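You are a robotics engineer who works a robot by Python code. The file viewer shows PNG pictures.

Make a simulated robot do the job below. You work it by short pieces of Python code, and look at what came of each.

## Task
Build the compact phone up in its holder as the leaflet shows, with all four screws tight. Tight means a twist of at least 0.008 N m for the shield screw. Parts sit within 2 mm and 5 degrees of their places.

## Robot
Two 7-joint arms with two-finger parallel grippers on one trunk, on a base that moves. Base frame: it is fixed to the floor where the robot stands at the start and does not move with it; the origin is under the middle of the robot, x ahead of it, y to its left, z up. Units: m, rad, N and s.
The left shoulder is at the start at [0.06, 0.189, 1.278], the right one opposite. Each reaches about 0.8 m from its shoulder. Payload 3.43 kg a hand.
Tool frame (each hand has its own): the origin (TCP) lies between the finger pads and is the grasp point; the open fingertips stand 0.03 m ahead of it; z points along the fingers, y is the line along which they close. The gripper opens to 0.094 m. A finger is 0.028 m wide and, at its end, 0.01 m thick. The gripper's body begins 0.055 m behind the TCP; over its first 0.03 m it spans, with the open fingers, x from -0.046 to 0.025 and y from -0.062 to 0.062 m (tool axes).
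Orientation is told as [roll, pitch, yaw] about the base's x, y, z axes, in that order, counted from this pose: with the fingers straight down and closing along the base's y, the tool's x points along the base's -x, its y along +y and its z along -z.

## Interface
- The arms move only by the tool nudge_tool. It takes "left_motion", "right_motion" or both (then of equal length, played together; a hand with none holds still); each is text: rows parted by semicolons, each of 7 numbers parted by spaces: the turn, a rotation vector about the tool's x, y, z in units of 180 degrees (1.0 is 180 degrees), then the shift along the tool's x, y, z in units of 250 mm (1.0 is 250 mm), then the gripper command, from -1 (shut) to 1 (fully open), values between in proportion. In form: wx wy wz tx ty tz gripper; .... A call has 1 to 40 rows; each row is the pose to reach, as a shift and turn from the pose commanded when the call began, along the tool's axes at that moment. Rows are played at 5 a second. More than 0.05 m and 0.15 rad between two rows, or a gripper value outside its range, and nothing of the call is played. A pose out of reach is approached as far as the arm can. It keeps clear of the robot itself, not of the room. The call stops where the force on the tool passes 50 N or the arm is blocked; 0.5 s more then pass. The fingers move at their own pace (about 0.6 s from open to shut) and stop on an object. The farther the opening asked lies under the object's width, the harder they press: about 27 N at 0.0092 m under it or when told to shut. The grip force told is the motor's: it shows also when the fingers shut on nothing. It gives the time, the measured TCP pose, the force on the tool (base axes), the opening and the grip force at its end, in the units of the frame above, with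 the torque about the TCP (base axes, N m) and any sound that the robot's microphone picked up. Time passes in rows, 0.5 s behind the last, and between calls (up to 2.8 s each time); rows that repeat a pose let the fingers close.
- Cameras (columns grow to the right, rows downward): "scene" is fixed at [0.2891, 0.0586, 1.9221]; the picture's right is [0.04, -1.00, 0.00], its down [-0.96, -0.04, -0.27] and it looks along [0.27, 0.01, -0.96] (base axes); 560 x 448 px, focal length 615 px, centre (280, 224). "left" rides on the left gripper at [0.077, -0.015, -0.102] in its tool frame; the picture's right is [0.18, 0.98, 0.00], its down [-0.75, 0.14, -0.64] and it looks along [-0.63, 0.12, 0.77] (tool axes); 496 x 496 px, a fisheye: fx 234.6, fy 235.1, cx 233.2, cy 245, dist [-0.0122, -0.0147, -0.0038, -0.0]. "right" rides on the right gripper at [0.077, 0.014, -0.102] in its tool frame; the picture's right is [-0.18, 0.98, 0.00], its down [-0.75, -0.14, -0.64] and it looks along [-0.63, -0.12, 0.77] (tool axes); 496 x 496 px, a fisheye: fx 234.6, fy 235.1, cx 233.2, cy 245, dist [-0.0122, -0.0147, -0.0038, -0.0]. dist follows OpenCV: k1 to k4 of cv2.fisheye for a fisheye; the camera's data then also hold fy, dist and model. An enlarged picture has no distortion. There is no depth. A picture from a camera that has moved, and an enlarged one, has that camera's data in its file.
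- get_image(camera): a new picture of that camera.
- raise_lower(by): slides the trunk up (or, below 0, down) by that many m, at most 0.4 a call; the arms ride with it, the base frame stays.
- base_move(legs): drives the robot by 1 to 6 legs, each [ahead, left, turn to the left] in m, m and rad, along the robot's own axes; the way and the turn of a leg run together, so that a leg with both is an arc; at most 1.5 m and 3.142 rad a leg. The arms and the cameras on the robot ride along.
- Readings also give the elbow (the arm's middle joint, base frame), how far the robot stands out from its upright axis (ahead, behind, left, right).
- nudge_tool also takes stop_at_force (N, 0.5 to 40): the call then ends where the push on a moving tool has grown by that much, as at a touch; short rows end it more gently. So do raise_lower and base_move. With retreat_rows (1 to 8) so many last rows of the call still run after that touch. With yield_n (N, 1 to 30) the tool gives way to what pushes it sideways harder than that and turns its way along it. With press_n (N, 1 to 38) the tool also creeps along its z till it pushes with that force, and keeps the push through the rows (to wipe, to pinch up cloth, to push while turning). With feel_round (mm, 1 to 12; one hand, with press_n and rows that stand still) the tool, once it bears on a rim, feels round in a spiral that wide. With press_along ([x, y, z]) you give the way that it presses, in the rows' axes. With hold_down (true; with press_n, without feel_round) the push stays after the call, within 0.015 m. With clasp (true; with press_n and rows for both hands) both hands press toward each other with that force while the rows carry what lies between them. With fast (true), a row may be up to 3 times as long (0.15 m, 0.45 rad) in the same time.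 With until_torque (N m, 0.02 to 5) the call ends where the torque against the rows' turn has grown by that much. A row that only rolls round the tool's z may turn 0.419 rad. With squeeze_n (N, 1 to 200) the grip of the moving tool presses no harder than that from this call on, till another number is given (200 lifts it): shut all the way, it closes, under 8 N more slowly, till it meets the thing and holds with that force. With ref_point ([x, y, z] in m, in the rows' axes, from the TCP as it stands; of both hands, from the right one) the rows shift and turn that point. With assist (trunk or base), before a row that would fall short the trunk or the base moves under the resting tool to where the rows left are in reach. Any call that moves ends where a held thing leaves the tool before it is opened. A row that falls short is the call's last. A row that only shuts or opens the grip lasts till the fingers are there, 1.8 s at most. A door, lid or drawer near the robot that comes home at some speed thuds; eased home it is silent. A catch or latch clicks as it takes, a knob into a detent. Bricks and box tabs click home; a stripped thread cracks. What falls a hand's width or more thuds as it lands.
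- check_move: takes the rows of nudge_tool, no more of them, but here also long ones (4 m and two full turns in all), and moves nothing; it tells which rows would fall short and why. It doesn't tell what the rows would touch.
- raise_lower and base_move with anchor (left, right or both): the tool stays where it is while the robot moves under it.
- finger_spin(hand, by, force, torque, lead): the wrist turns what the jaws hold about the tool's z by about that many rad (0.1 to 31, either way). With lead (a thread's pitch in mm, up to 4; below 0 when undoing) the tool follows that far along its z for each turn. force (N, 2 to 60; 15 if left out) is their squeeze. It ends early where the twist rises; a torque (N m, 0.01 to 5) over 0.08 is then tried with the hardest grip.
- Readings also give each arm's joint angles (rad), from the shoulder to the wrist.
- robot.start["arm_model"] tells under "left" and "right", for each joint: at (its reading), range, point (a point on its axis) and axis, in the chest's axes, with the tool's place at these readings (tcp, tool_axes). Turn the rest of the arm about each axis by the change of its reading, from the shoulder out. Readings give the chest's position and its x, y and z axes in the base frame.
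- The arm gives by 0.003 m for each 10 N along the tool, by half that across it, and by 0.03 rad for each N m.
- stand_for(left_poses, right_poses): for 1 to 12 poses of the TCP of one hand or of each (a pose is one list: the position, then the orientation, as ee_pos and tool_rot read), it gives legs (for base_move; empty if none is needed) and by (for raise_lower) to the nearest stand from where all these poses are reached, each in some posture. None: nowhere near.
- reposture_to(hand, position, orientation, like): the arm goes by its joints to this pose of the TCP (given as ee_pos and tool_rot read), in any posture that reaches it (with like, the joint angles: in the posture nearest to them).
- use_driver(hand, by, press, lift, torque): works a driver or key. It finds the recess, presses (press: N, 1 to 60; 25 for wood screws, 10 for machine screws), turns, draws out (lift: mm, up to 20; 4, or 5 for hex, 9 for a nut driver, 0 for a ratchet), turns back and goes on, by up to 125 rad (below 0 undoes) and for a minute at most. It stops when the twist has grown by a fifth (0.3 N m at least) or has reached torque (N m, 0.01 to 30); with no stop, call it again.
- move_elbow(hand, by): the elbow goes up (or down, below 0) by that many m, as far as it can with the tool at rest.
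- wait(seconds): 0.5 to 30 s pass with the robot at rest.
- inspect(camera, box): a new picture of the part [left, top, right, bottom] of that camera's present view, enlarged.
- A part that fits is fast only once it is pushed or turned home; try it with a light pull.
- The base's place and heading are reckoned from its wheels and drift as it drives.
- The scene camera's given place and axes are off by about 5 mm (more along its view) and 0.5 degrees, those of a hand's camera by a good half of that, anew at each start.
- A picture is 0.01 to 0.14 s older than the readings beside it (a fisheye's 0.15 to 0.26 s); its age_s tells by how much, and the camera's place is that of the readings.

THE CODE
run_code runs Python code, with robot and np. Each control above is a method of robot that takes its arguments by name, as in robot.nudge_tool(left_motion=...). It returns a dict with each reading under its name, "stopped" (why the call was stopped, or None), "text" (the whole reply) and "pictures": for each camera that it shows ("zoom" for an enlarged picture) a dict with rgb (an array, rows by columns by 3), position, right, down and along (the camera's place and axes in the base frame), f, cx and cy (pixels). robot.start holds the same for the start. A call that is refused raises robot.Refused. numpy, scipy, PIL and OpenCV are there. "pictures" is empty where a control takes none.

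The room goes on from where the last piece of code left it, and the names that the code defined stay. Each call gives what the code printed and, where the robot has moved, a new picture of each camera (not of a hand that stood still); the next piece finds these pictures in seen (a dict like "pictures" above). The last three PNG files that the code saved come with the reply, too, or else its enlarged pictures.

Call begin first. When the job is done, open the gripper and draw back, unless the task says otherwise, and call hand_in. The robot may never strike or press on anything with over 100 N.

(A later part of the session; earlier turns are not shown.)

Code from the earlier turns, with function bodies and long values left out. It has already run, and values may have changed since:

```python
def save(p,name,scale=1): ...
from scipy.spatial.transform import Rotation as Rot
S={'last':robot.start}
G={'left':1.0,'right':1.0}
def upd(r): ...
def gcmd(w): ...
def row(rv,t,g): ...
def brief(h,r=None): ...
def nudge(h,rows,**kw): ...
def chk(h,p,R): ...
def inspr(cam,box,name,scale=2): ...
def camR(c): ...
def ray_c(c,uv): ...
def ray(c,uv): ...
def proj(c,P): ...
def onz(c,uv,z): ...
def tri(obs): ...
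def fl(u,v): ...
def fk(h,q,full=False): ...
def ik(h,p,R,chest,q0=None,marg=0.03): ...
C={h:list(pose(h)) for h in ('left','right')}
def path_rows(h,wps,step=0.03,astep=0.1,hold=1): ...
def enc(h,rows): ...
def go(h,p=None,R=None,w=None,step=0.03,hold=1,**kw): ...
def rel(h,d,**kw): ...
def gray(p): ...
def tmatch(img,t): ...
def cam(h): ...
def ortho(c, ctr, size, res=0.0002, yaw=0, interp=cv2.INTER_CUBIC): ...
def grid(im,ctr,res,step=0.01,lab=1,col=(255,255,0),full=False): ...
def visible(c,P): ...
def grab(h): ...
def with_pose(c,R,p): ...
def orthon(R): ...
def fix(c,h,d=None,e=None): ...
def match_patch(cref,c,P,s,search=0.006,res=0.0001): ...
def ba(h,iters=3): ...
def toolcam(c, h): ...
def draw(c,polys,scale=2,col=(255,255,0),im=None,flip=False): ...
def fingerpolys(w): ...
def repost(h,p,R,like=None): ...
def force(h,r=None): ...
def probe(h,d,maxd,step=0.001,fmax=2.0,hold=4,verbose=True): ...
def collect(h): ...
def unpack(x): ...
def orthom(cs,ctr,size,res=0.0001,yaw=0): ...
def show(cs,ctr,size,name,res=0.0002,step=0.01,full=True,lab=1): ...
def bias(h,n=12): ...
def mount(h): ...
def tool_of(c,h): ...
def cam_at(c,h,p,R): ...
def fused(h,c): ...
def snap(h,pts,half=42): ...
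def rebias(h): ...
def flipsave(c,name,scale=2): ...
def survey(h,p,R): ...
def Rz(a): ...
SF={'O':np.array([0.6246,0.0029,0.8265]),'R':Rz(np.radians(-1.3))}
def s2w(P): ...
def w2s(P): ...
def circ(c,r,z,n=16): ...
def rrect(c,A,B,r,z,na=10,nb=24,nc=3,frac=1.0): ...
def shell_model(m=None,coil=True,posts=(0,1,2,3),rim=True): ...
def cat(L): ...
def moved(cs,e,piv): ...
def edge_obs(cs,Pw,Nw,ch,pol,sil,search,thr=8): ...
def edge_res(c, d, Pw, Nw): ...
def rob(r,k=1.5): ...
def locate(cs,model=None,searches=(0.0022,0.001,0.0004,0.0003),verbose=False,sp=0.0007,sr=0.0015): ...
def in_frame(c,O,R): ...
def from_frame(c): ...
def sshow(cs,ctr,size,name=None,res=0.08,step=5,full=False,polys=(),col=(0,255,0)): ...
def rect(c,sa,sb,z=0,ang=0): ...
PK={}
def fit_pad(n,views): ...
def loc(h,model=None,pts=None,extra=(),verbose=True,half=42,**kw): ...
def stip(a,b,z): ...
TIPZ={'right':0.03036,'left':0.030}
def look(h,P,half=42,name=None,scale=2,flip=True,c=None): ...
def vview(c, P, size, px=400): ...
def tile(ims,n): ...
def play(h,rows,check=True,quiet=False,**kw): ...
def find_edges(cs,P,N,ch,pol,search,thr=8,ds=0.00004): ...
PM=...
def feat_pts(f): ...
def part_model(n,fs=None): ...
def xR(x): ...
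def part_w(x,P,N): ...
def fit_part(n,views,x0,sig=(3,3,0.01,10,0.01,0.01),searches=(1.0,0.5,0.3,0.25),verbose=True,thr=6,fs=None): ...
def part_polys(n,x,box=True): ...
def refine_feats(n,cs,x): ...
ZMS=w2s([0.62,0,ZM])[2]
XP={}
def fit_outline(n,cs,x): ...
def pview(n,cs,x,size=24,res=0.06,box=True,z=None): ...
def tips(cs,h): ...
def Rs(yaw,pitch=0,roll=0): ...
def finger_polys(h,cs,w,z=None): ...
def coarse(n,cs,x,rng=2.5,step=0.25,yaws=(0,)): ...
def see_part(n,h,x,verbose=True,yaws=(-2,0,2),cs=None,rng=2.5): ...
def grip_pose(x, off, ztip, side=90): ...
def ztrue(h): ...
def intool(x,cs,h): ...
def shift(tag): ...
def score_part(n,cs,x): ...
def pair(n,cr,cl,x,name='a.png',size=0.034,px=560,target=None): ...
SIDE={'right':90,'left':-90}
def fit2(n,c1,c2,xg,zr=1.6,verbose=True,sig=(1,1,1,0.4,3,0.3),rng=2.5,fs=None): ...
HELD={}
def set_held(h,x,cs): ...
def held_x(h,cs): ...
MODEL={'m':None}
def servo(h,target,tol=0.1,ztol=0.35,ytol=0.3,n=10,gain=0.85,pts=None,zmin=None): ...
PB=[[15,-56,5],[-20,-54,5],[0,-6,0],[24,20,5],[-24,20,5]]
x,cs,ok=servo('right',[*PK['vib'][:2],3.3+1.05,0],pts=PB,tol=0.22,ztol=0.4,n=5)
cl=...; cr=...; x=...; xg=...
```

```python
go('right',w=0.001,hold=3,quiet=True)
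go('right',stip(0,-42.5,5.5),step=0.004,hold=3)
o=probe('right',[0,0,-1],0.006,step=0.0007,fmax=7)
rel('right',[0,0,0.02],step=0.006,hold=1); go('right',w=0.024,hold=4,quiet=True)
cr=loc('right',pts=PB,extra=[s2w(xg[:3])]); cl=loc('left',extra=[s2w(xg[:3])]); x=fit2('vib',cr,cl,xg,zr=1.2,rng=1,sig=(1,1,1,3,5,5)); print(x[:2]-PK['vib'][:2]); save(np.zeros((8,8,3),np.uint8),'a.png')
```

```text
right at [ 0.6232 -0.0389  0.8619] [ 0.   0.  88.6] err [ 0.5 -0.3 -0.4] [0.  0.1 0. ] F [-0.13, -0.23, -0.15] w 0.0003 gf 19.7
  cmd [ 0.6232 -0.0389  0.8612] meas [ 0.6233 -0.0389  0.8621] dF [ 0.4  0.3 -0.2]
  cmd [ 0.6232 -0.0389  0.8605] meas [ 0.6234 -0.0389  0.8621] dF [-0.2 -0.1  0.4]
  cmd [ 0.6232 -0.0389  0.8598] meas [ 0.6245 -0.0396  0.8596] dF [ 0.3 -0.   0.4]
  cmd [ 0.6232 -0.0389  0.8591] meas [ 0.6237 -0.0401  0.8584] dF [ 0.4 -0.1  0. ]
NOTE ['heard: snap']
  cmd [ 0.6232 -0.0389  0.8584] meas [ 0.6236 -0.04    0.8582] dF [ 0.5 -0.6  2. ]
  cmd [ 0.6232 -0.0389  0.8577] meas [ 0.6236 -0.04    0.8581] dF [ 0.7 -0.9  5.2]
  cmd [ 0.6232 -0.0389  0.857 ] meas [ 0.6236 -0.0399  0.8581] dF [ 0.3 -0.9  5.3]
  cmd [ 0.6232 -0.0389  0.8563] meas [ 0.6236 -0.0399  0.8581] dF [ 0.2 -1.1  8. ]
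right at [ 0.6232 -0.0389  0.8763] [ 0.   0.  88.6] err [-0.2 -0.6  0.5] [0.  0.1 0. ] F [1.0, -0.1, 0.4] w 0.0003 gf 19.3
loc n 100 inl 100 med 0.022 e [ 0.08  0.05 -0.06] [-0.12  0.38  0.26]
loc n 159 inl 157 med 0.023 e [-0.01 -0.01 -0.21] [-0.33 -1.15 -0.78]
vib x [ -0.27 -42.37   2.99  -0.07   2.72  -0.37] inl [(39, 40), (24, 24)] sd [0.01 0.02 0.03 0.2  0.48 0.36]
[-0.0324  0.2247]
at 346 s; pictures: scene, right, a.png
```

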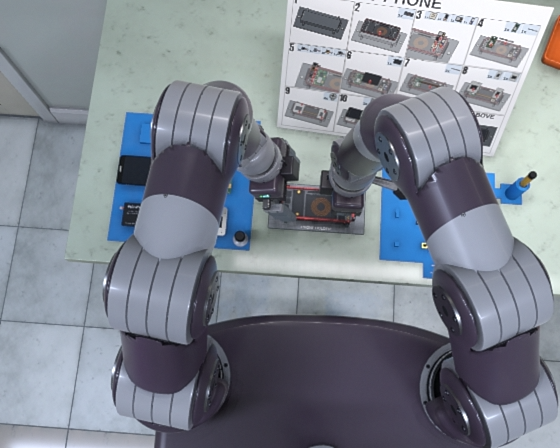

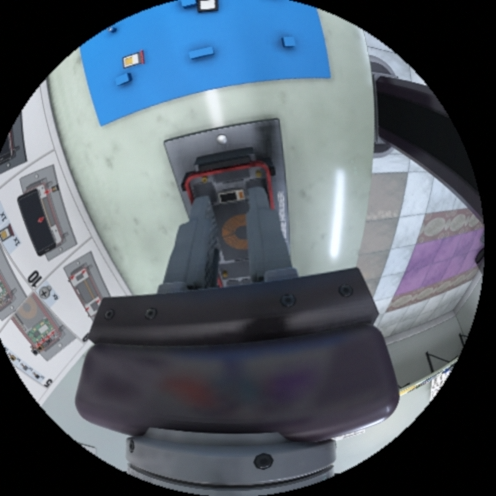

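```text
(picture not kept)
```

```python
PM['vib']['h']=3.0
def hover_pick(n,x,off,side,w,h='right',zup=11):
    go(h,*grip_pose(x,off,x[2]+25,side),w=w,hold=1,quiet=True)
    go(h,*grip_pose(x,off,x[2]+zup-3,side),hold=4,step=0.01,quiet=True)
    x,cs=see_part(n,h,x); print(tips(cs,h))
    # next aim: what the camera says, relative to the commanded pose
    t,ang=tips(cs,h); q=x[:3]+Rz(np.radians(x[3]))@[off[0],off[1],0]; d=q[:2]-t[:2]; dy=(x[3]+side-ang[2]+180)%360-180
    print('correction',d.round(2),round(dy,2))
    go(h,C[h][0]+SF['R']@np.r_[d,0]*1e-3,Rz(np.radians(dy))@C[h][1],hold=4,quiet=True)
    x,cs=see_part(n,h,x); print(intool(x,cs,h))
    return x,cs
go('right',[0.615,-0.13,0.90],Rs(60),quiet=True)
x,cs=hover_pick('spk',XP['spk'][0],(-8.5,0),0,0.0225)
sshow(cs,x[:3],(60,60),'a.png',res=0.09,polys=part_polys('spk',x)+finger_polys('right',cs,0.0225,x[2]))
```

```text
spk x [ -11.84 -195.41  -19.2    -9.12    0.      0.  ] inl [(45, 45)] sd [0.01 0.01 0.01 0.15 0.01 0.01]
(array([ -19.3437, -192.7616,  -11.5051]), array([-0.0631,  0.1823, -9.2171]))
correction [-0.89 -1.3 ] 0.09
spk x [ -11.72 -195.51  -19.2    -9.19    0.      0.  ] inl [(42, 43)] sd [0.01 0.01 0.01 0.15 0.01 0.01]
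[-8.6441  0.3063  8.1147]
at 354 s; pictures: scene, right, a.png
```

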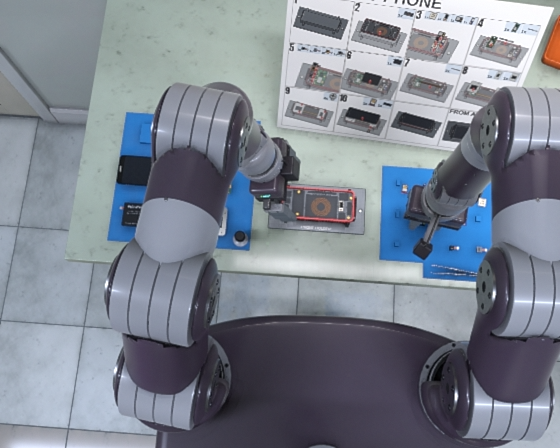

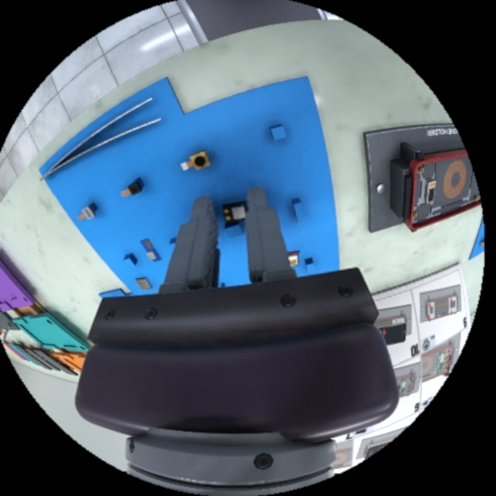

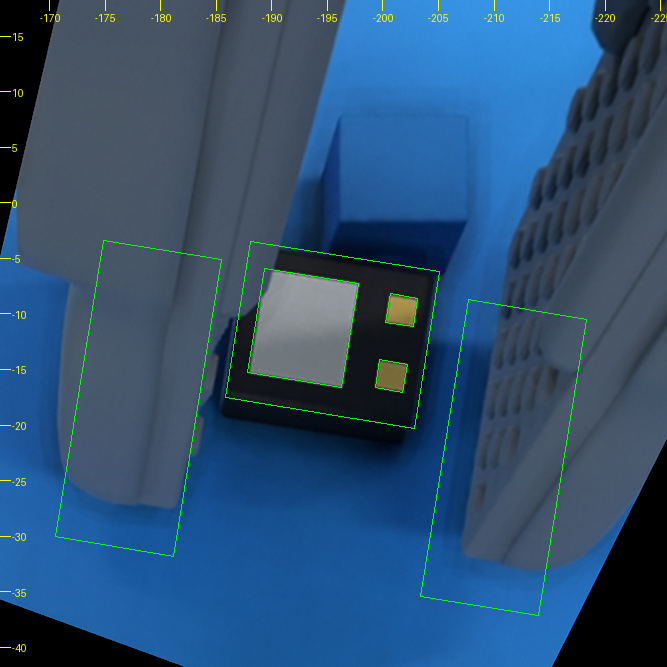

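```python
def touch_down(h,ztip_guess,fmax=1.2):
    go(h,np.r_[C[h][0][:2],stip(0,0,ztip_guess+1.6)[2]],hold=3,step=0.005,quiet=True)
    o,hit=probe(h,[0,0,-1],0.0045,step=0.0007,fmax=fmax,verbose=False)
    zt=o[-1][0][2]+o[-1][2][2]*0.0003; print('touch',hit,len(o),round(zt,4),o[-1][2].round(1)); return zt
zt=touch_down('right',ZMS)
go('right',np.r_[C['right'][0][:2],zt+0.0025],hold=4,quiet=True)
go('right',w=0.0162,hold=5)
rel('right',[-0.001,0,0.002],hold=1,quiet=True)
rel('right',[0,0,0.03],step=0.006,hold=1,quiet=True)
go('right',[0.62,-0.13,0.90],Rs(45),quiet=True)
go('right',stip(0,-35,30),Rs(90),quiet=True)
go('right',stip(0,-35,14),Rs(90),hold=4,step=0.008)
cr=loc('right',pts=PB,extra=[s2w([0,-27,15])]); cl=loc('left',extra=[s2w([0,-27,15])]); t,ang=tips(cr,'right'); print(t,ang)
PM['spk']['f']=PM['spk']['f'][1:]
xg=np.r_[t[0],t[1]+8.6,t[2]+1.6,ang[2],0,0]
x=fit2('spk',cr,cl,xg,sig=(1,1,1,0.4,0.3,3)); print(intool(x,cr,'right')); pair('spk',cr,cl,x); set_held('right',x,cr)
```

```text
touch True 4 0.8327 [ 0.1 -0.1  1.4]
right at [ 0.5988 -0.1904  0.8352] [  0.    0.  -10.8] err [ 0.9 -0.9 -0.1] [0.1 0.3 0. ] F [0.0, 0.07, -0.08] w 0.0175 gf 3.2
right at [ 0.6234 -0.0314  0.8704] [ 0.   0.  88.4] err [ 0.6  1.7 -0.3] [-0.2  0.2  0.1] F [0.21, 0.27, -0.14] w 0.0175 gf 4.3
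loc n 79 inl 79 med 0.018 e [ 0.09 -0.08 -0.02] [-0.52  0.06  1.03]
loc n 151 inl 149 med 0.022 e [-0.02  0.01 -0.2 ] [-0.37 -1.12 -0.76]
[ -0.484  -34.171   14.6067] [ 0.0628  0.0331 90.0732]
spk x [  0.02 -25.52  17.52  89.36   0.19  -0.49] inl [(24, 24), (16, 16)] sd [0.01 0.04 0.05 0.19 0.28 0.41]
[-8.6498 -0.5092 -2.9179]
at 372 s; pictures: scene, right, a.png
```

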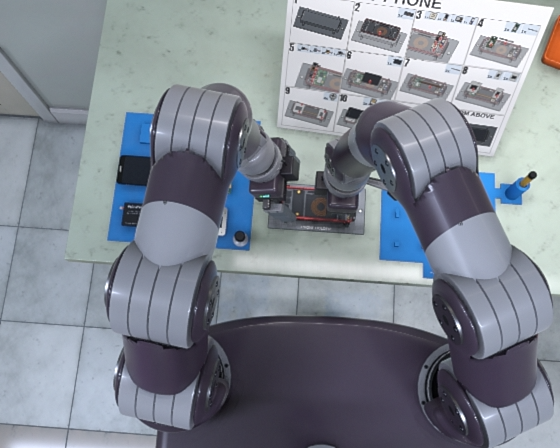

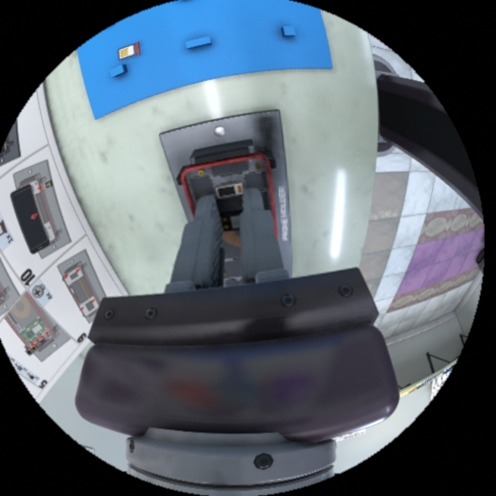

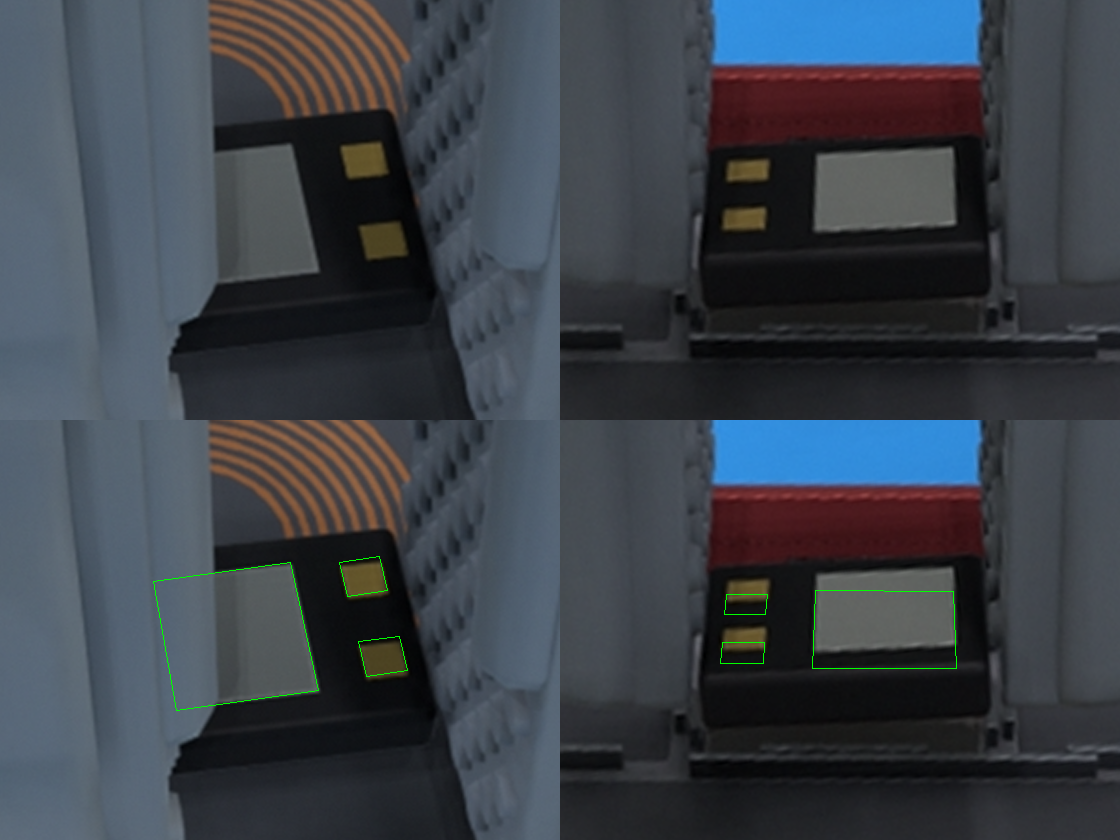

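```python
xg2=x.copy(); xg2[2]+=0.9; xg2[1]-=0.6
x=fit2('spk',cr,cl,xg2,sig=(1,1,1,3,4,4)); x=fit_part('spk',[cr,cl],x,sig=(1,1,1,3,4,4),searches=(0.6,0.4,0.3,0.25)); print(intool(x,cr,'right'))
v=vview(cl,s2w(x[:3]),(0.05,0.03),1000); v['rgb']=np.uint8(np.clip(v['rgb']*1.8,0,255))
im=draw(v,[s2w(p) for p in part_polys('spk',x)+finger_polys('right',cr,0.0175)],1,(0,255,0)); im.save('a.png')
```

```text
spk x [  0.02 -25.73  17.74  89.24   3.32  -0.47] inl [(32, 32), (16, 16)] sd [0.02 0.09 0.13 0.21 0.46 0.32]
spk x [  0.02 -25.72  17.74  89.25   3.33  -0.46] inl [(32, 32), (16, 16)] sd [0.01 0.09 0.13 0.21 0.46 0.32]
[-8.4469 -0.5115 -3.1368]
at 372 s; pictures: a.png
```

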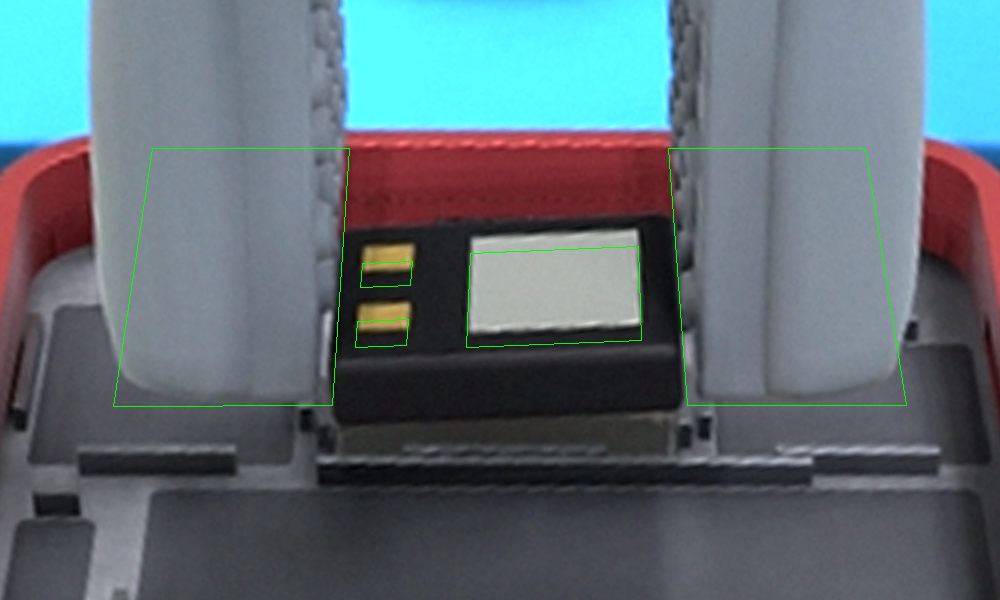

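```python
def servo_tips(h,target,yaw,tol=0.3,ztol=0.2,n=6,pts=None,verbose=True):
    for k in range(n):
        cs=loc(h,MODEL['m'],pts=pts,verbose=False); t,ang=tips(cs,h); e=np.array(target)-t; dy=(yaw-ang[2]+180)%360-180
        if verbose: print(' tips',t.round(2),round(ang[2],2),force(h))
        if max(abs(e[:2]))<tol and abs(e[2])<ztol: return cs,True
        if k<n-1: go(h,C[h][0]+SF['R']@e*1e-3*(1 if k==0 else 0.8),Rz(np.radians(dy if abs(dy)>0.25 else 0))@C[h][1],step=0.004,hold=4,quiet=True,check=False)
    return cs,False
xg2=x.copy(); xg2[2]+=0.8; xg2[1]-=0.5
x=fit_part('spk',[cr,cl],xg2,sig=(1,1,1,3,4,4),searches=(0.8,0.5,0.3,0.25)); print(intool(x,cr,'right'))
go('right',stip(0,-18,8),step=0.008,hold=3,quiet=True)
cs,ok=servo_tips('right',[0,-18,0.5],90,0.5,0.3,pts=PB)
go('right',w=0.022,hold=4)
cs,ok=servo_tips('right',[0,-12,2.2],90,0.3,0.2,pts=PB)
xg=np.array([0.3,-9.8,3.5,90,0,0])
cr=loc('right',pts=PB,extra=[s2w(xg[:3])]); cl=loc('left',extra=[s2w(xg[:3])])
x=fit2('spk',cr,cl,xg,sig=(1,1,1,3,3,3)); print(intool(x,cr,'right'))
v0=vview(cl,s2w(x[:3]),(0.05,0.025),900)
go('right',w=0.0165,hold=5)
cr=loc('right',pts=PB,extra=[s2w(xg[:3])]); cl=loc('left',extra=[s2w(xg[:3])]); print(tips(cr,'right'))
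v1=vview(cl,s2w(x[:3]),(0.05,0.025),900)
x=fit2('spk',cr,cl,x,sig=(1,1,1,3,3,3)); print(intool(x,cr,'right'))
save(np.uint8(np.clip(np.vstack([v0['rgb'],v1['rgb']])*1.6,0,255)),'a.png')
```

```text
spk x [ -0.04 -26.19  18.42  89.2    3.43   0.01] inl [(32, 32), (36, 38)] sd [0.01 0.01 0.01 0.14 0.17 0.17]
[-7.9811 -0.445  -3.8227]
 tips [ -1.25 -16.97   8.62] 90.04 [0.21 0.04 0.18]
 tips [  0.21 -17.75   1.07] 90.04 [-0.53 -0.23  0.86]
 tips [  0.11 -18.45   0.42] 90.11 [0.03 0.16 1.01]
right at [ 0.6249 -0.0157  0.8558] [ 0.   0.  88.4] err [-1.6  1.7  1.4] [-0.2  0.3  0.1] F [-3.2, 0.2, 1.66] w 0.0213 gf 0.0
 tips [ -1.77 -18.5    0.04] 90.17 [-3.2   0.2   1.66]
 tips [ -1.58 -14.63   0.5 ] 89.97 [-5.35 -4.6  -0.62]
 tips [ 3.44 -9.6   3.39] 90.12 [-1.77 -1.18  0.3 ]
 tips [  1.16 -11.84   2.42] 90.14 [ 0.04 -0.35  0.05]
 tips [ -0.55 -11.97   1.72] 90.11 [0.12 0.23 0.1 ]
 tips [ -0.53 -12.     1.73] 90.1 [ 0.03 -0.06 -0.05]
loc n 88 inl 88 med 0.018 e [0.04 0.04 0.04] [-0.73 -0.4   0.69]
loc n 120 inl 120 med 0.020 e [-0.03  0.01 -0.11] [-0.7  -1.3  -0.82]
spk x [ 1.36 -9.93  3.96 89.34  0.08 -0.09] inl [(44, 44), (40, 41)] sd [0.01 0.01 0.01 0.12 0.16 0.17]
[-2.0614 -1.9009 -2.2301]
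right at [ 0.6249 -0.0091  0.8586] [ 0.   0.  88.4] err [-0.9  0.2 -0.5] [-0.2  0.2  0.1] F [-0.01, -0.3, 0.2] w 0.0174 gf 2.9
loc n 86 inl 85 med 0.021 e [-0.01  0.05  0.04] [-0.04  0.3   0.45]
loc n 119 inl 117 med 0.021 e [-0.01  0.02 -0.11] [-0.7 -1.3 -0.8]
(array([ -0.235 , -12.2007,   2.3307]), array([ 0.254 ,  0.1664, 90.149 ]))
spk x [  0.1  -10.1    4.56  89.61   1.21  -0.04] inl [(38, 38), (44, 44)] sd [0.01 0.01 0.01 0.12 0.15 0.16]
[-2.0916 -0.3288 -2.2411]
at 385 s; pictures: scene, right, a.png
```

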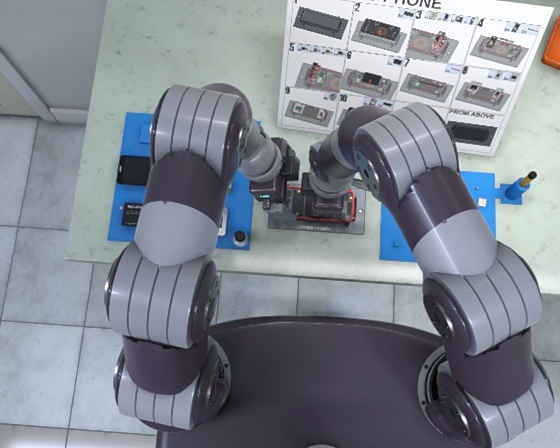

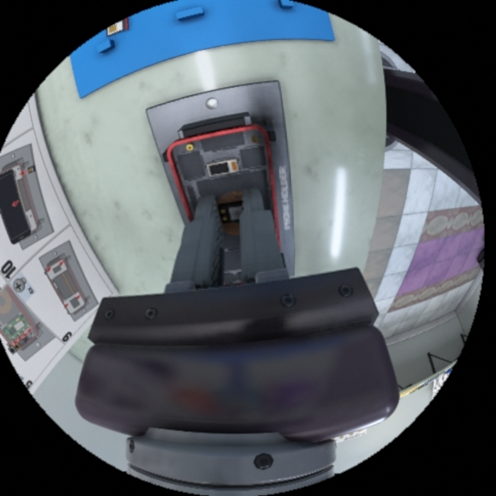

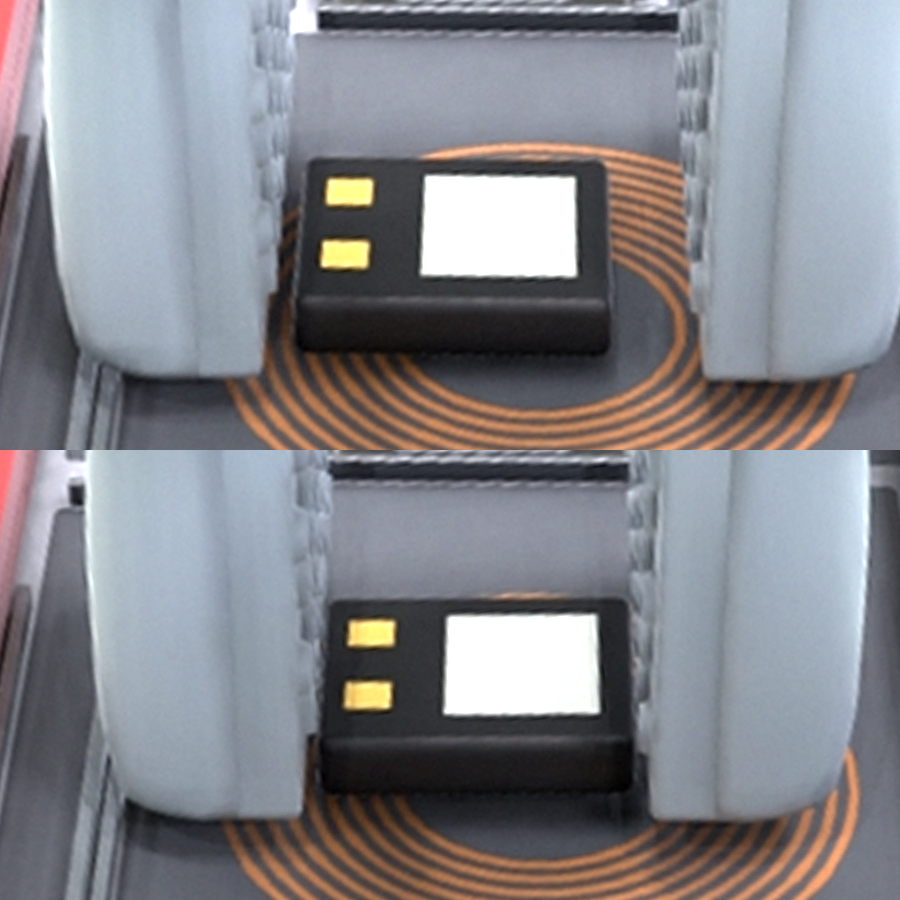

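```python
PM['spk']['h']=3.96
rel('right',[0,0,0.012],step=0.005,hold=4,quiet=True)
xg=x.copy(); xg[2]+=12
cr=loc('right',pts=PB,extra=[s2w(xg[:3])]); cl=loc('left',extra=[s2w(xg[:3])]); x=fit2('spk',cr,cl,xg,sig=(1,1,1,3,3,3)); print(intool(x,cr,'right')); set_held('right',x,cr)
go('left',s2w([30,70,66]),Rs(-90,-20),hold=1,quiet=True)
go('right',stip(10,-40,22),Rs(45),quiet=True)
go('right',stip(PK['spk'][0]-2.1,PK['spk'][1],14),Rs(0),hold=4)
print(S['last']['right_joint angles'])
PB0=[[15,-56,5],[-22,-52,5],[-5,-6,0],[-24,30,5],[22,20,5]]
cs=loc('right',pts=PB0); print(held_x('right',cs),tips(cs,'right'))
x,cs,ok=servo('right',[*PK['spk'][:2],2.24+7.0,0],pts=PB0,tol=0.12,ztol=0.4,n=8)
cr=loc('right',pts=PB0,extra=[s2w(x[:3])]); x1=fit_part('spk',[cr],held_x('right',cr),searches=(0.5,0.3)); 
sshow(cr,[12,-47,x[2]],(50,50),'a.png',res=0.07,polys=part_polys('spk',x1)+[rect(PK['spk'][:2],14.5,17.5,0)])
```

```text
loc n 98 inl 97 med 0.019 e [0.04 0.07 0.07] [-0.01 -0.68  0.86]
loc n 146 inl 144 med 0.018 e [-0.05  0.01 -0.11] [-0.67 -1.29 -0.85]
spk x [  0.48 -10.49  16.59  89.53   1.1    0.01] inl [(38, 38), (40, 40)] sd [0.01 0.01 0.01 0.12 0.16 0.17]
[-2.0445 -0.3399 -2.2904]
right at [ 0.6396 -0.0439  0.8704] [ 0.   0.  -1.6] err [ 0.5 -0.1  0.6] [-0.2  0.3  0.2] F [-0.01, 0.0, 0.32] w 0.0174 gf 2.8
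[-0.407, 0.66, 0.539, 1.656, -0.002, 0.291, 0.433]
loc n 163 inl 163 med 0.019 e [-0.11 -0.19  0.07] [-1.57  0.57  0.7 ]
[ 17.5366 -46.7258  16.7034  -0.3562   0.5659  -0.0784] (array([ 15.4881, -46.4059,  14.4136]), array([-0.2986,  0.0666,  0.2272]))
 servo 0 err [ 1.1  -0.35 -7.46  0.36] tips z 14.41 F [-0.01  0.    0.32]
 servo 1 err [0.51 0.12 0.36 0.3 ] tips z 6.59 F [ 0.01 -0.24  0.08]
 servo 2 err [-0.33 -0.2   0.17 -0.21] tips z 6.77 F [ 0.26 -0.04  0.03]
 servo 3 err [-0.32  0.59  0.   -0.21] tips z 6.94 F [-0.11 -0.16 -0.16]
 servo 4 err [ 0.42  0.1  -0.13  0.32] tips z 7.07 F [-0.02 -0.03  0.2 ]
 servo 5 err [ 0.32  0.1  -0.13  0.32] tips z 7.08 F [-0.17  0.08 -0.01]
 servo 6 err [-0.63 -0.22 -0.27 -0.22] tips z 7.21 F [-0.01  0.04  0.21]
 servo 7 err [-0.51 -0.43  0.51 -0.21] tips z 6.43 F [ 0.08  0.09 -0.35]
loc n 164 inl 163 med 0.015 e [-0.05 -0.15  0.11] [-0.99  0.5   1.09]
spk x [ 19.15 -46.66   8.75   0.47   0.69  -0.35] inl [(38, 39)] sd [0.02 0.01 0.01 0.16 0.01 0.01]
at 400 s; pictures: scene, right, left, a.png
```

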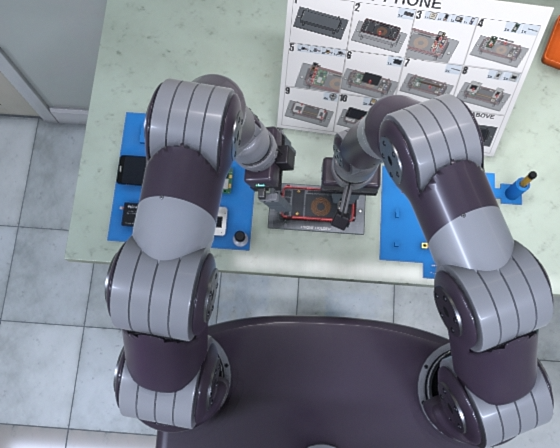

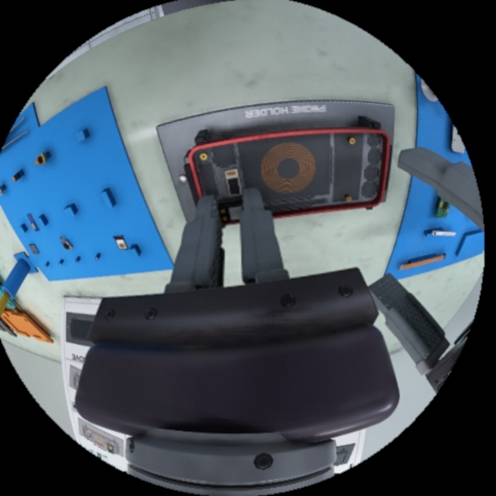

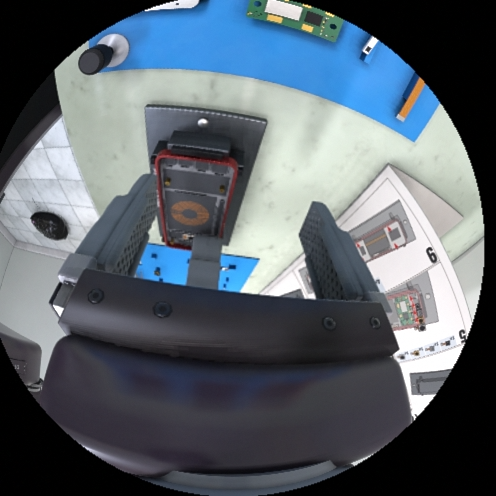

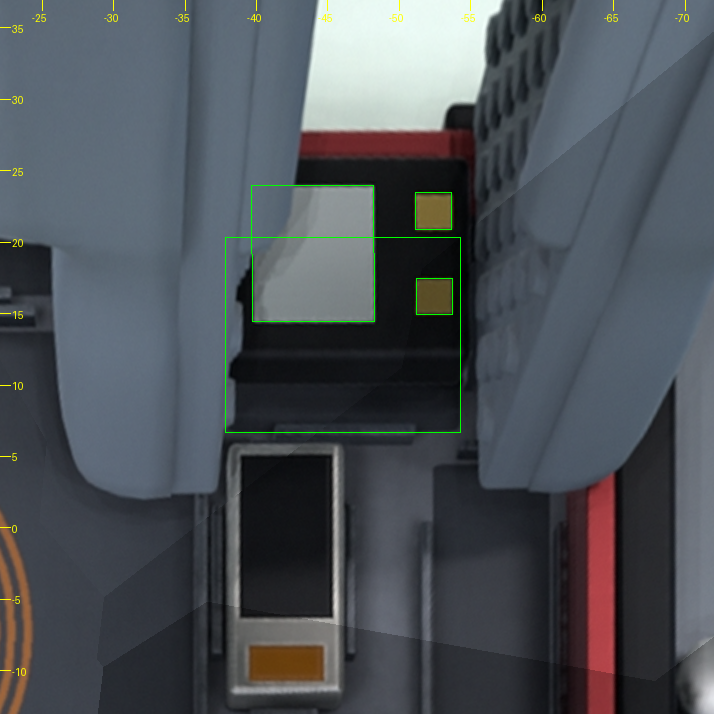

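```python
def servo(h,target,tol=0.14,ztol=0.4,ytol=0.45,n=25,pts=None,nmin=4,getx=None,verbose=True,fstop=2.5):
    target=np.array(target,float); hist=[]; errs=[]; tol=np.array([tol,tol] if np.isscalar(tol) else tol)
    for k in range(n):
        cs=loc(h,MODEL['m'],pts=pts,verbose=False); x=(getx or held_x)(h,cs); e=target-x[:4]; e[3]=(e[3]+180)%360-180; errs.append(e)
        piv=s2w(x[:3]); E=Rz(np.radians(e[3])); want=(piv+E@(C[h][0]-piv)+SF['R']@e[:3]*1e-3,E@C[h][1])
        if np.abs(e[:3]).max()>1.5 or abs(e[3])>1.5: hist=[]
        hist.append(want); H=hist[-8:]
        pm=np.mean([w[0] for w in H],0); Rm=orthon(np.sum([w[1] for w in H],0))
        ok=(np.abs(e[:2])<tol).all() and abs(e[2])<ztol and abs(e[3])<ytol and len(hist)>=nmin and np.linalg.norm((pm-C[h][0])[:2])<0.0002+tol.min()*1e-3*0.3
        if np.linalg.norm(force(h))>fstop: print('force',force(h)); ok=False; break
        if ok or k==n-1: break
        rows=path_rows(h,[(pm,Rm)],step=0.004,hold=4)
        if np.linalg.norm(pm-C[h][0])<0.0006: rows=[(pm+[0,0,0.0009],Rm,G[h])]*2+rows
        play(h,rows,quiet=True,check=False)
    if verbose: print('servo',ok,'tries',k+1,'last err',e.round(2),'sd',np.std(errs[len(errs)//3:],0).round(2),'tips z %.2f'%tips(cs,h)[0][2],'F',force(h))
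    return x,cs,ok
for f in PM['spk']['f']: f[2]-=0.28
q,Rq=HELD['right']; HELD['right']=(q+Rq@[0,0.00028,0],Rq)
x,cs,ok=servo('right',[*PK['spk'][:2],2.29+6.95,0],pts=PB0[:4])
if ok:
    go('right',w=0.0205,hold=4)
    cs=loc('right',pts=PB0,verbose=False); print('hand after',held_x('right',cs)[:4]-x[:4])
    rel('right',[0,0,0.01],step=0.005,hold=1,quiet=True); go('right',stip(25,-45,22),w=0.05,hold=4,quiet=True)
    xg=np.r_[PK['spk'][:2],3.96,0,0,0]
    cr=loc('right',pts=PB0,extra=[s2w(xg[:3])]); cl=loc('left',extra=[s2w(xg[:3])]); x=fit2('spk',cr,cl,xg,zr=1.5,rng=1.2,sig=(1,1,1,3,5,5)); print(x[:2]-PK['spk'][:2]); pair('spk',cr,cl,x)
```

```text
servo True tries 9 last err [-0.07  0.09  0.13  0.32] sd [0.35 0.31 0.23 0.24] tips z 6.81 F [ 0.28 -0.08 -0.15]
right at [ 0.6406 -0.0445  0.8634] [ 0.   0.  -1.2] err [-0.6 -0.4 -1.2] [-0.3  0.2 -0.3] F [0.04, -0.01, 0.18] w 0.0203 gf 0.0
hand after [-0.0332  0.2218  0.0789  0.0283]
loc n 196 inl 195 med 0.017 e [-0.02  0.    0.03] [-1.29  0.9   0.74]
loc n 147 inl 146 med 0.022 e [-0.   -0.07 -0.12] [-0.31 -0.38 -0.52]
spk x [ 18.88 -47.14   3.76   0.09   0.62  -0.36] inl [(44, 44), (6, 7)] sd [0.03 0.02 0.06 0.2  0.45 0.32]
[ 0.2435 -0.0654]
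at 415 s; pictures: scene, right, a.png
```

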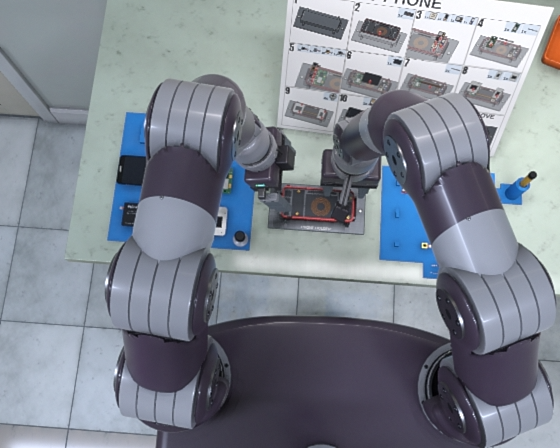

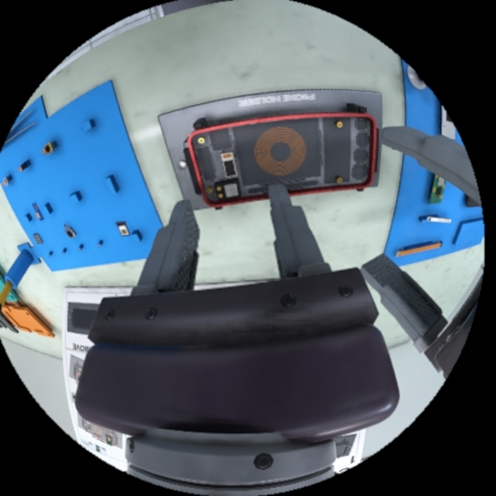

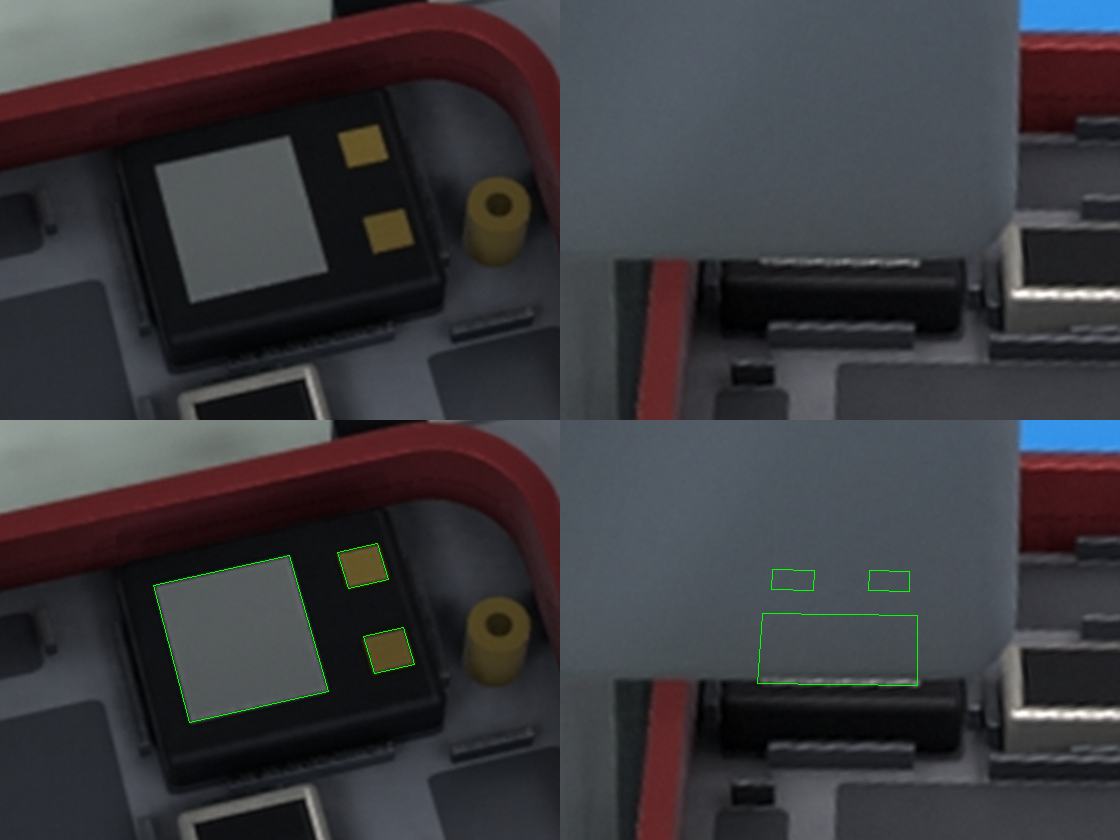

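```python
def press(h,ztop,fmax=6,step=0.0007,pts=None,after=1,maxd=0.0045,pre=1.2):
    cs=loc(h,MODEL['m'],pts=pts,verbose=False); t=tips(cs,h)[0]
    return press_rel(h,t[2]-ztop-pre,fmax,step,after,maxd)
def press_rel(h,down,fmax=6,step=0.0007,after=1,maxd=0.0045):
    go(h,hold=5,quiet=True,check=False); f0=force(h); p0=C[h][0].copy()
    r=go(h,p0-[0,0,down*1e-3],step=0.002,hold=4,quiet=True,check=False); heard='heard' in r['text']; log=[(round(down,1),round(force(h)[2]-f0[2],1))]; k=0
    p1=C[h][0].copy()
    for i in range(1,int(maxd/step)+2):
        f=force(h)-f0
        if np.linalg.norm(f)>fmax or r['stopped']: break
        if heard:
            k+=1
            if k>after: break
        r=go(h,p1-[0,0,step*i],hold=4,quiet=True,check=False); heard|='heard' in r['text']; log.append((round(down+step*i*1e3,1),round(force(h)[2]-f0[2],1)))
    print('press',[(float(a),float(b)) for a,b in log],'heard',heard,'F',force(h)); return heard,p0
go('left',s2w([14,70,66]),Rs(-90,-20),hold=1,quiet=True)
go('right',stip(-16.8,-42,20),Rs(90),w=0.06,quiet=True)
cs,ok=servo_tips('right',[-16.8,-42,8],90,0.5,0.5,pts=PB,n=4)
heard,p0=press('right',3.96,pts=PB)
go('right',p0+[0,0,0.012],hold=4,quiet=True); go('right',stip(10,-42,22),hold=4,quiet=True)
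cr=loc('right',pts=PB,extra=[s2w(xg[:3])]); cl=loc('left',extra=[s2w(xg[:3])]); x=fit2('spk',cr,cl,xg,zr=1.5,rng=1.2,sig=(1,1,1,3,5,5)); print(x[:2]-PK['spk'][:2]); save(np.zeros((8,8,3),np.uint8),'a.png')
```

```text
tips [-16.73 -42.68  19.68] 89.86 [ 0.4 -0.4  0.6]
 tips [-17.83 -41.05   8.4 ] 90.04 [ 0.15  0.06 -0.16]
 tips [-16.86 -41.71   7.52] 90.07 [-0.21  0.01 -0.05]
NOTE ['heard: snap']
press [(2.4, -0.1), (3.1, -0.2), (3.8, 0.0), (4.5, 1.2), (5.2, 2.2)] heard True F [ 0.14 -0.51  2.21]
loc n 153 inl 151 med 0.023 e [ 0.08 -0.04  0.08] [-1.45  0.25  0.88]
loc n 179 inl 178 med 0.020 e [ 0.01 -0.11 -0.14] [-1.38 -0.56  0.11]
spk x [ 18.65 -47.     4.03  -0.24  -0.37  -0.12] inl [(44, 44), (37, 37)] sd [0.01 0.01 0.01 0.11 0.14 0.28]
[0.012  0.0753]
at 431 s; pictures: scene, right, left, a.png
```

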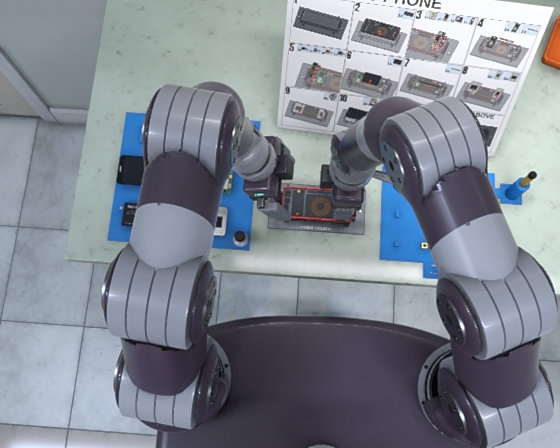

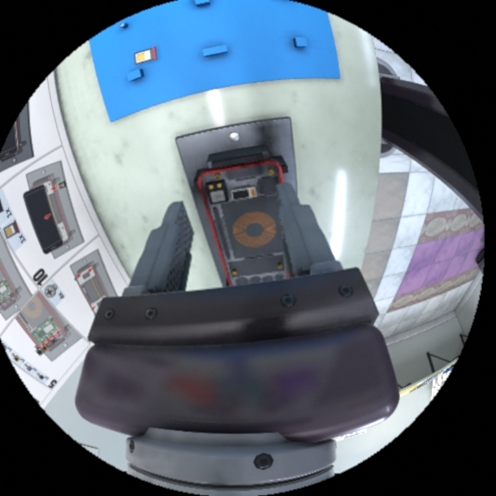

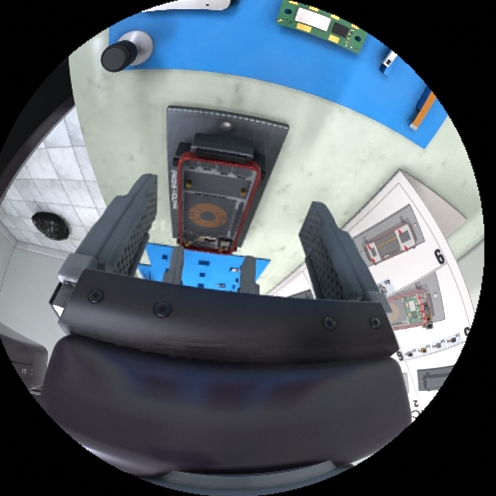

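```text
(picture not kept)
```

```python
go('right',[0.62,-0.13,0.92],Rs(85),w=0.0195,quiet=True)
go('right',[0.63,-0.26,0.90],Rs(81),hold=3,quiet=True)
zs=snap('right',[[0.66,-0.36,0.89]],60); flipsave(zs[0],'b.png',1)
x,cs=hover_pick('cage',XP['cage'][0],(0,5),90,0.0195)
sshow(cs,x[:3],(64,60),'a.png',res=0.1,polys=part_polys('cage',x)+finger_polys('right',cs,0.0195,x[2]))
print(S['last']['right_joint angles'])
```

```text
cage x [  34.18 -309.84  -20.2    -9.11   -0.      0.  ] inl [(104, 108)] sd [0.01 0.01 0.01 0.11 0.01 0.01]
(array([  35.2884, -303.7618,  -12.9224]), array([ 0.041 ,  0.0546, 80.6297]))
correction [-0.31 -1.15] 0.26
cage x [  34.02 -310.22  -20.2    -9.16   -0.      0.  ] inl [(104, 108)] sd [0.01 0.01 0.01 0.11 0.01 0.01]
[5.7688 0.0754 7.319 ]
[0.311, 0.723, 0.571, 1.604, 0.003, 0.246, -1.702]
at 438 s; pictures: scene, right, b.png, a.png
```

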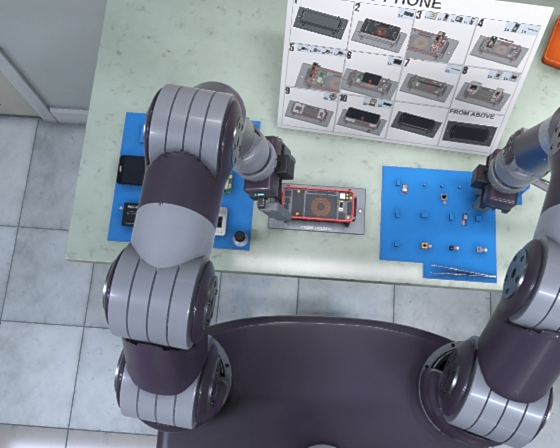

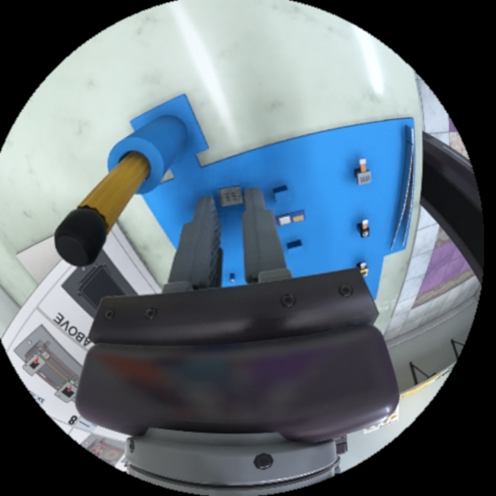

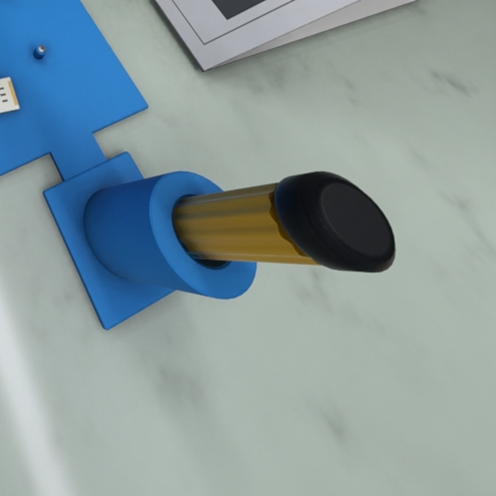

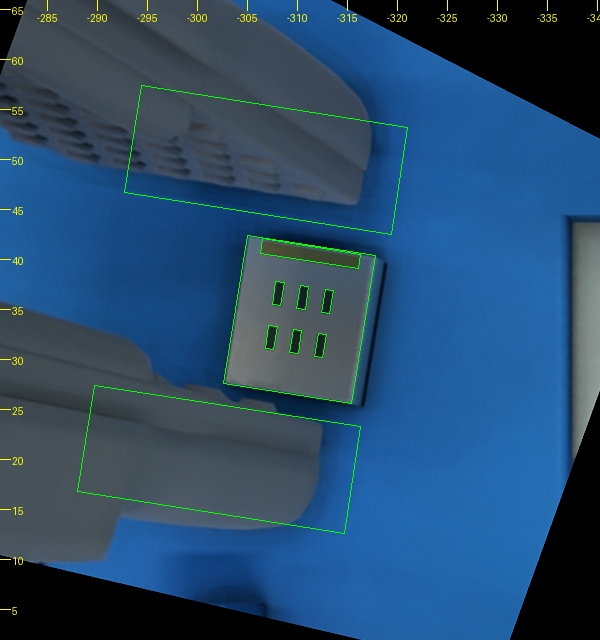

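```python
zt=touch_down('right',ZMS)
go('right',np.r_[C['right'][0][:2],zt+0.0018],hold=4,quiet=True)
go('right',w=0.0138,hold=5)
xa,cs=see_part('cage','right',x); print(intool(xa,cs,'right'))
rel('right',[0,0,0.02],step=0.005,hold=1,quiet=True)
go('right',[0.635,-0.25,0.89],quiet=True)
go('right',[0.62,-0.13,0.90],Rs(90),quiet=True)
go('left',s2w([-6,70,66]),Rs(-90,-20),hold=1,quiet=True)
go('right',stip(PK['cage'][0],PK['cage'][1]+5.5,30),Rs(90),quiet=True)
go('right',stip(PK['cage'][0],PK['cage'][1]+5.5,12),Rs(90),hold=4,step=0.008)
def measure_held(n,off,ov,yaw0=0,h='right',pts=None,sig=(1,1,1,2,3,3),size=0.034,zr=2.2,name='a.png',rng=2.5):
    o='left' if h=='right' else 'right'
    p,R=C[h]; P=p+R@np.array([off[0]*1e-3,off[1]*1e-3,0.03-ov*1e-3])
    c1=loc(h,MODEL['m'],pts=pts,extra=[P]); c2=loc(o,MODEL['m'],extra=[P]); p,R=tool_of(c1[0],h); ang=tips(c1,h)[1]
    xg=np.r_[w2s(p+R@np.array([off[0]*1e-3,off[1]*1e-3,TIPZ[h]-ov*1e-3])),ang[2]-SIDE[h]+yaw0,0,0]
    x=fit2(n,c1,c2,xg,zr=zr,sig=sig,verbose=False,rng=rng); x=fit_part(n,[c1,c2],x,sig=sig,searches=(0.5,0.3,0.25)); print('in tool',intool(x,c1,h).round(2),'hand yaw',round(ang[2],2))
    set_held(h,x,c1); pair(n,c1,c2,x,name,size); return x,c1,c2
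x,cr,cl=measure_held('cage',(5.5,0),1.8,pts=PB)
```

```text
touch True 3 0.8335 [ 0.9 -1.5  1.7]
right at [ 0.651  -0.3017  0.8353] [ 0.   0.  79.4] err [-0.1  0.1  0.2] [0.2 0.3 0.1] F [-0.44, 0.08, 0.84] w 0.0144 gf 4.3
cage x [  33.44 -309.75  -20.2    -8.89   -0.      0.  ] inl [(99, 100)] sd [0.01 0.01 0.01 0.12 0.01 0.01]
[ 5.8991  0.1556 -1.5745]
right at [ 0.6039 -0.0352  0.8684] [ 0.   0.  88.4] err [ 1.1  0.7 -1.1] [0.1 0.2 0. ] F [0.1, 0.27, 0.0] w 0.0144 gf 3.4
loc n 78 inl 78 med 0.014 e [ 0.05 -0.08 -0.03] [-1.16  0.25  0.84]
loc n 160 inl 160 med 0.026 e [ 0.05 -0.05 -0.16] [-0.38 -1.1   0.02]
cage x [-20.29 -43.    12.62  -0.08   0.09  -0.52] inl [(88, 98), (88, 88)] sd [0.01 0.01 0.01 0.09 0.12 0.15]
in tool [ 5.34  0.03 -0.57] hand yaw 90.03
at 454 s; pictures: scene, right, left, a.png
```

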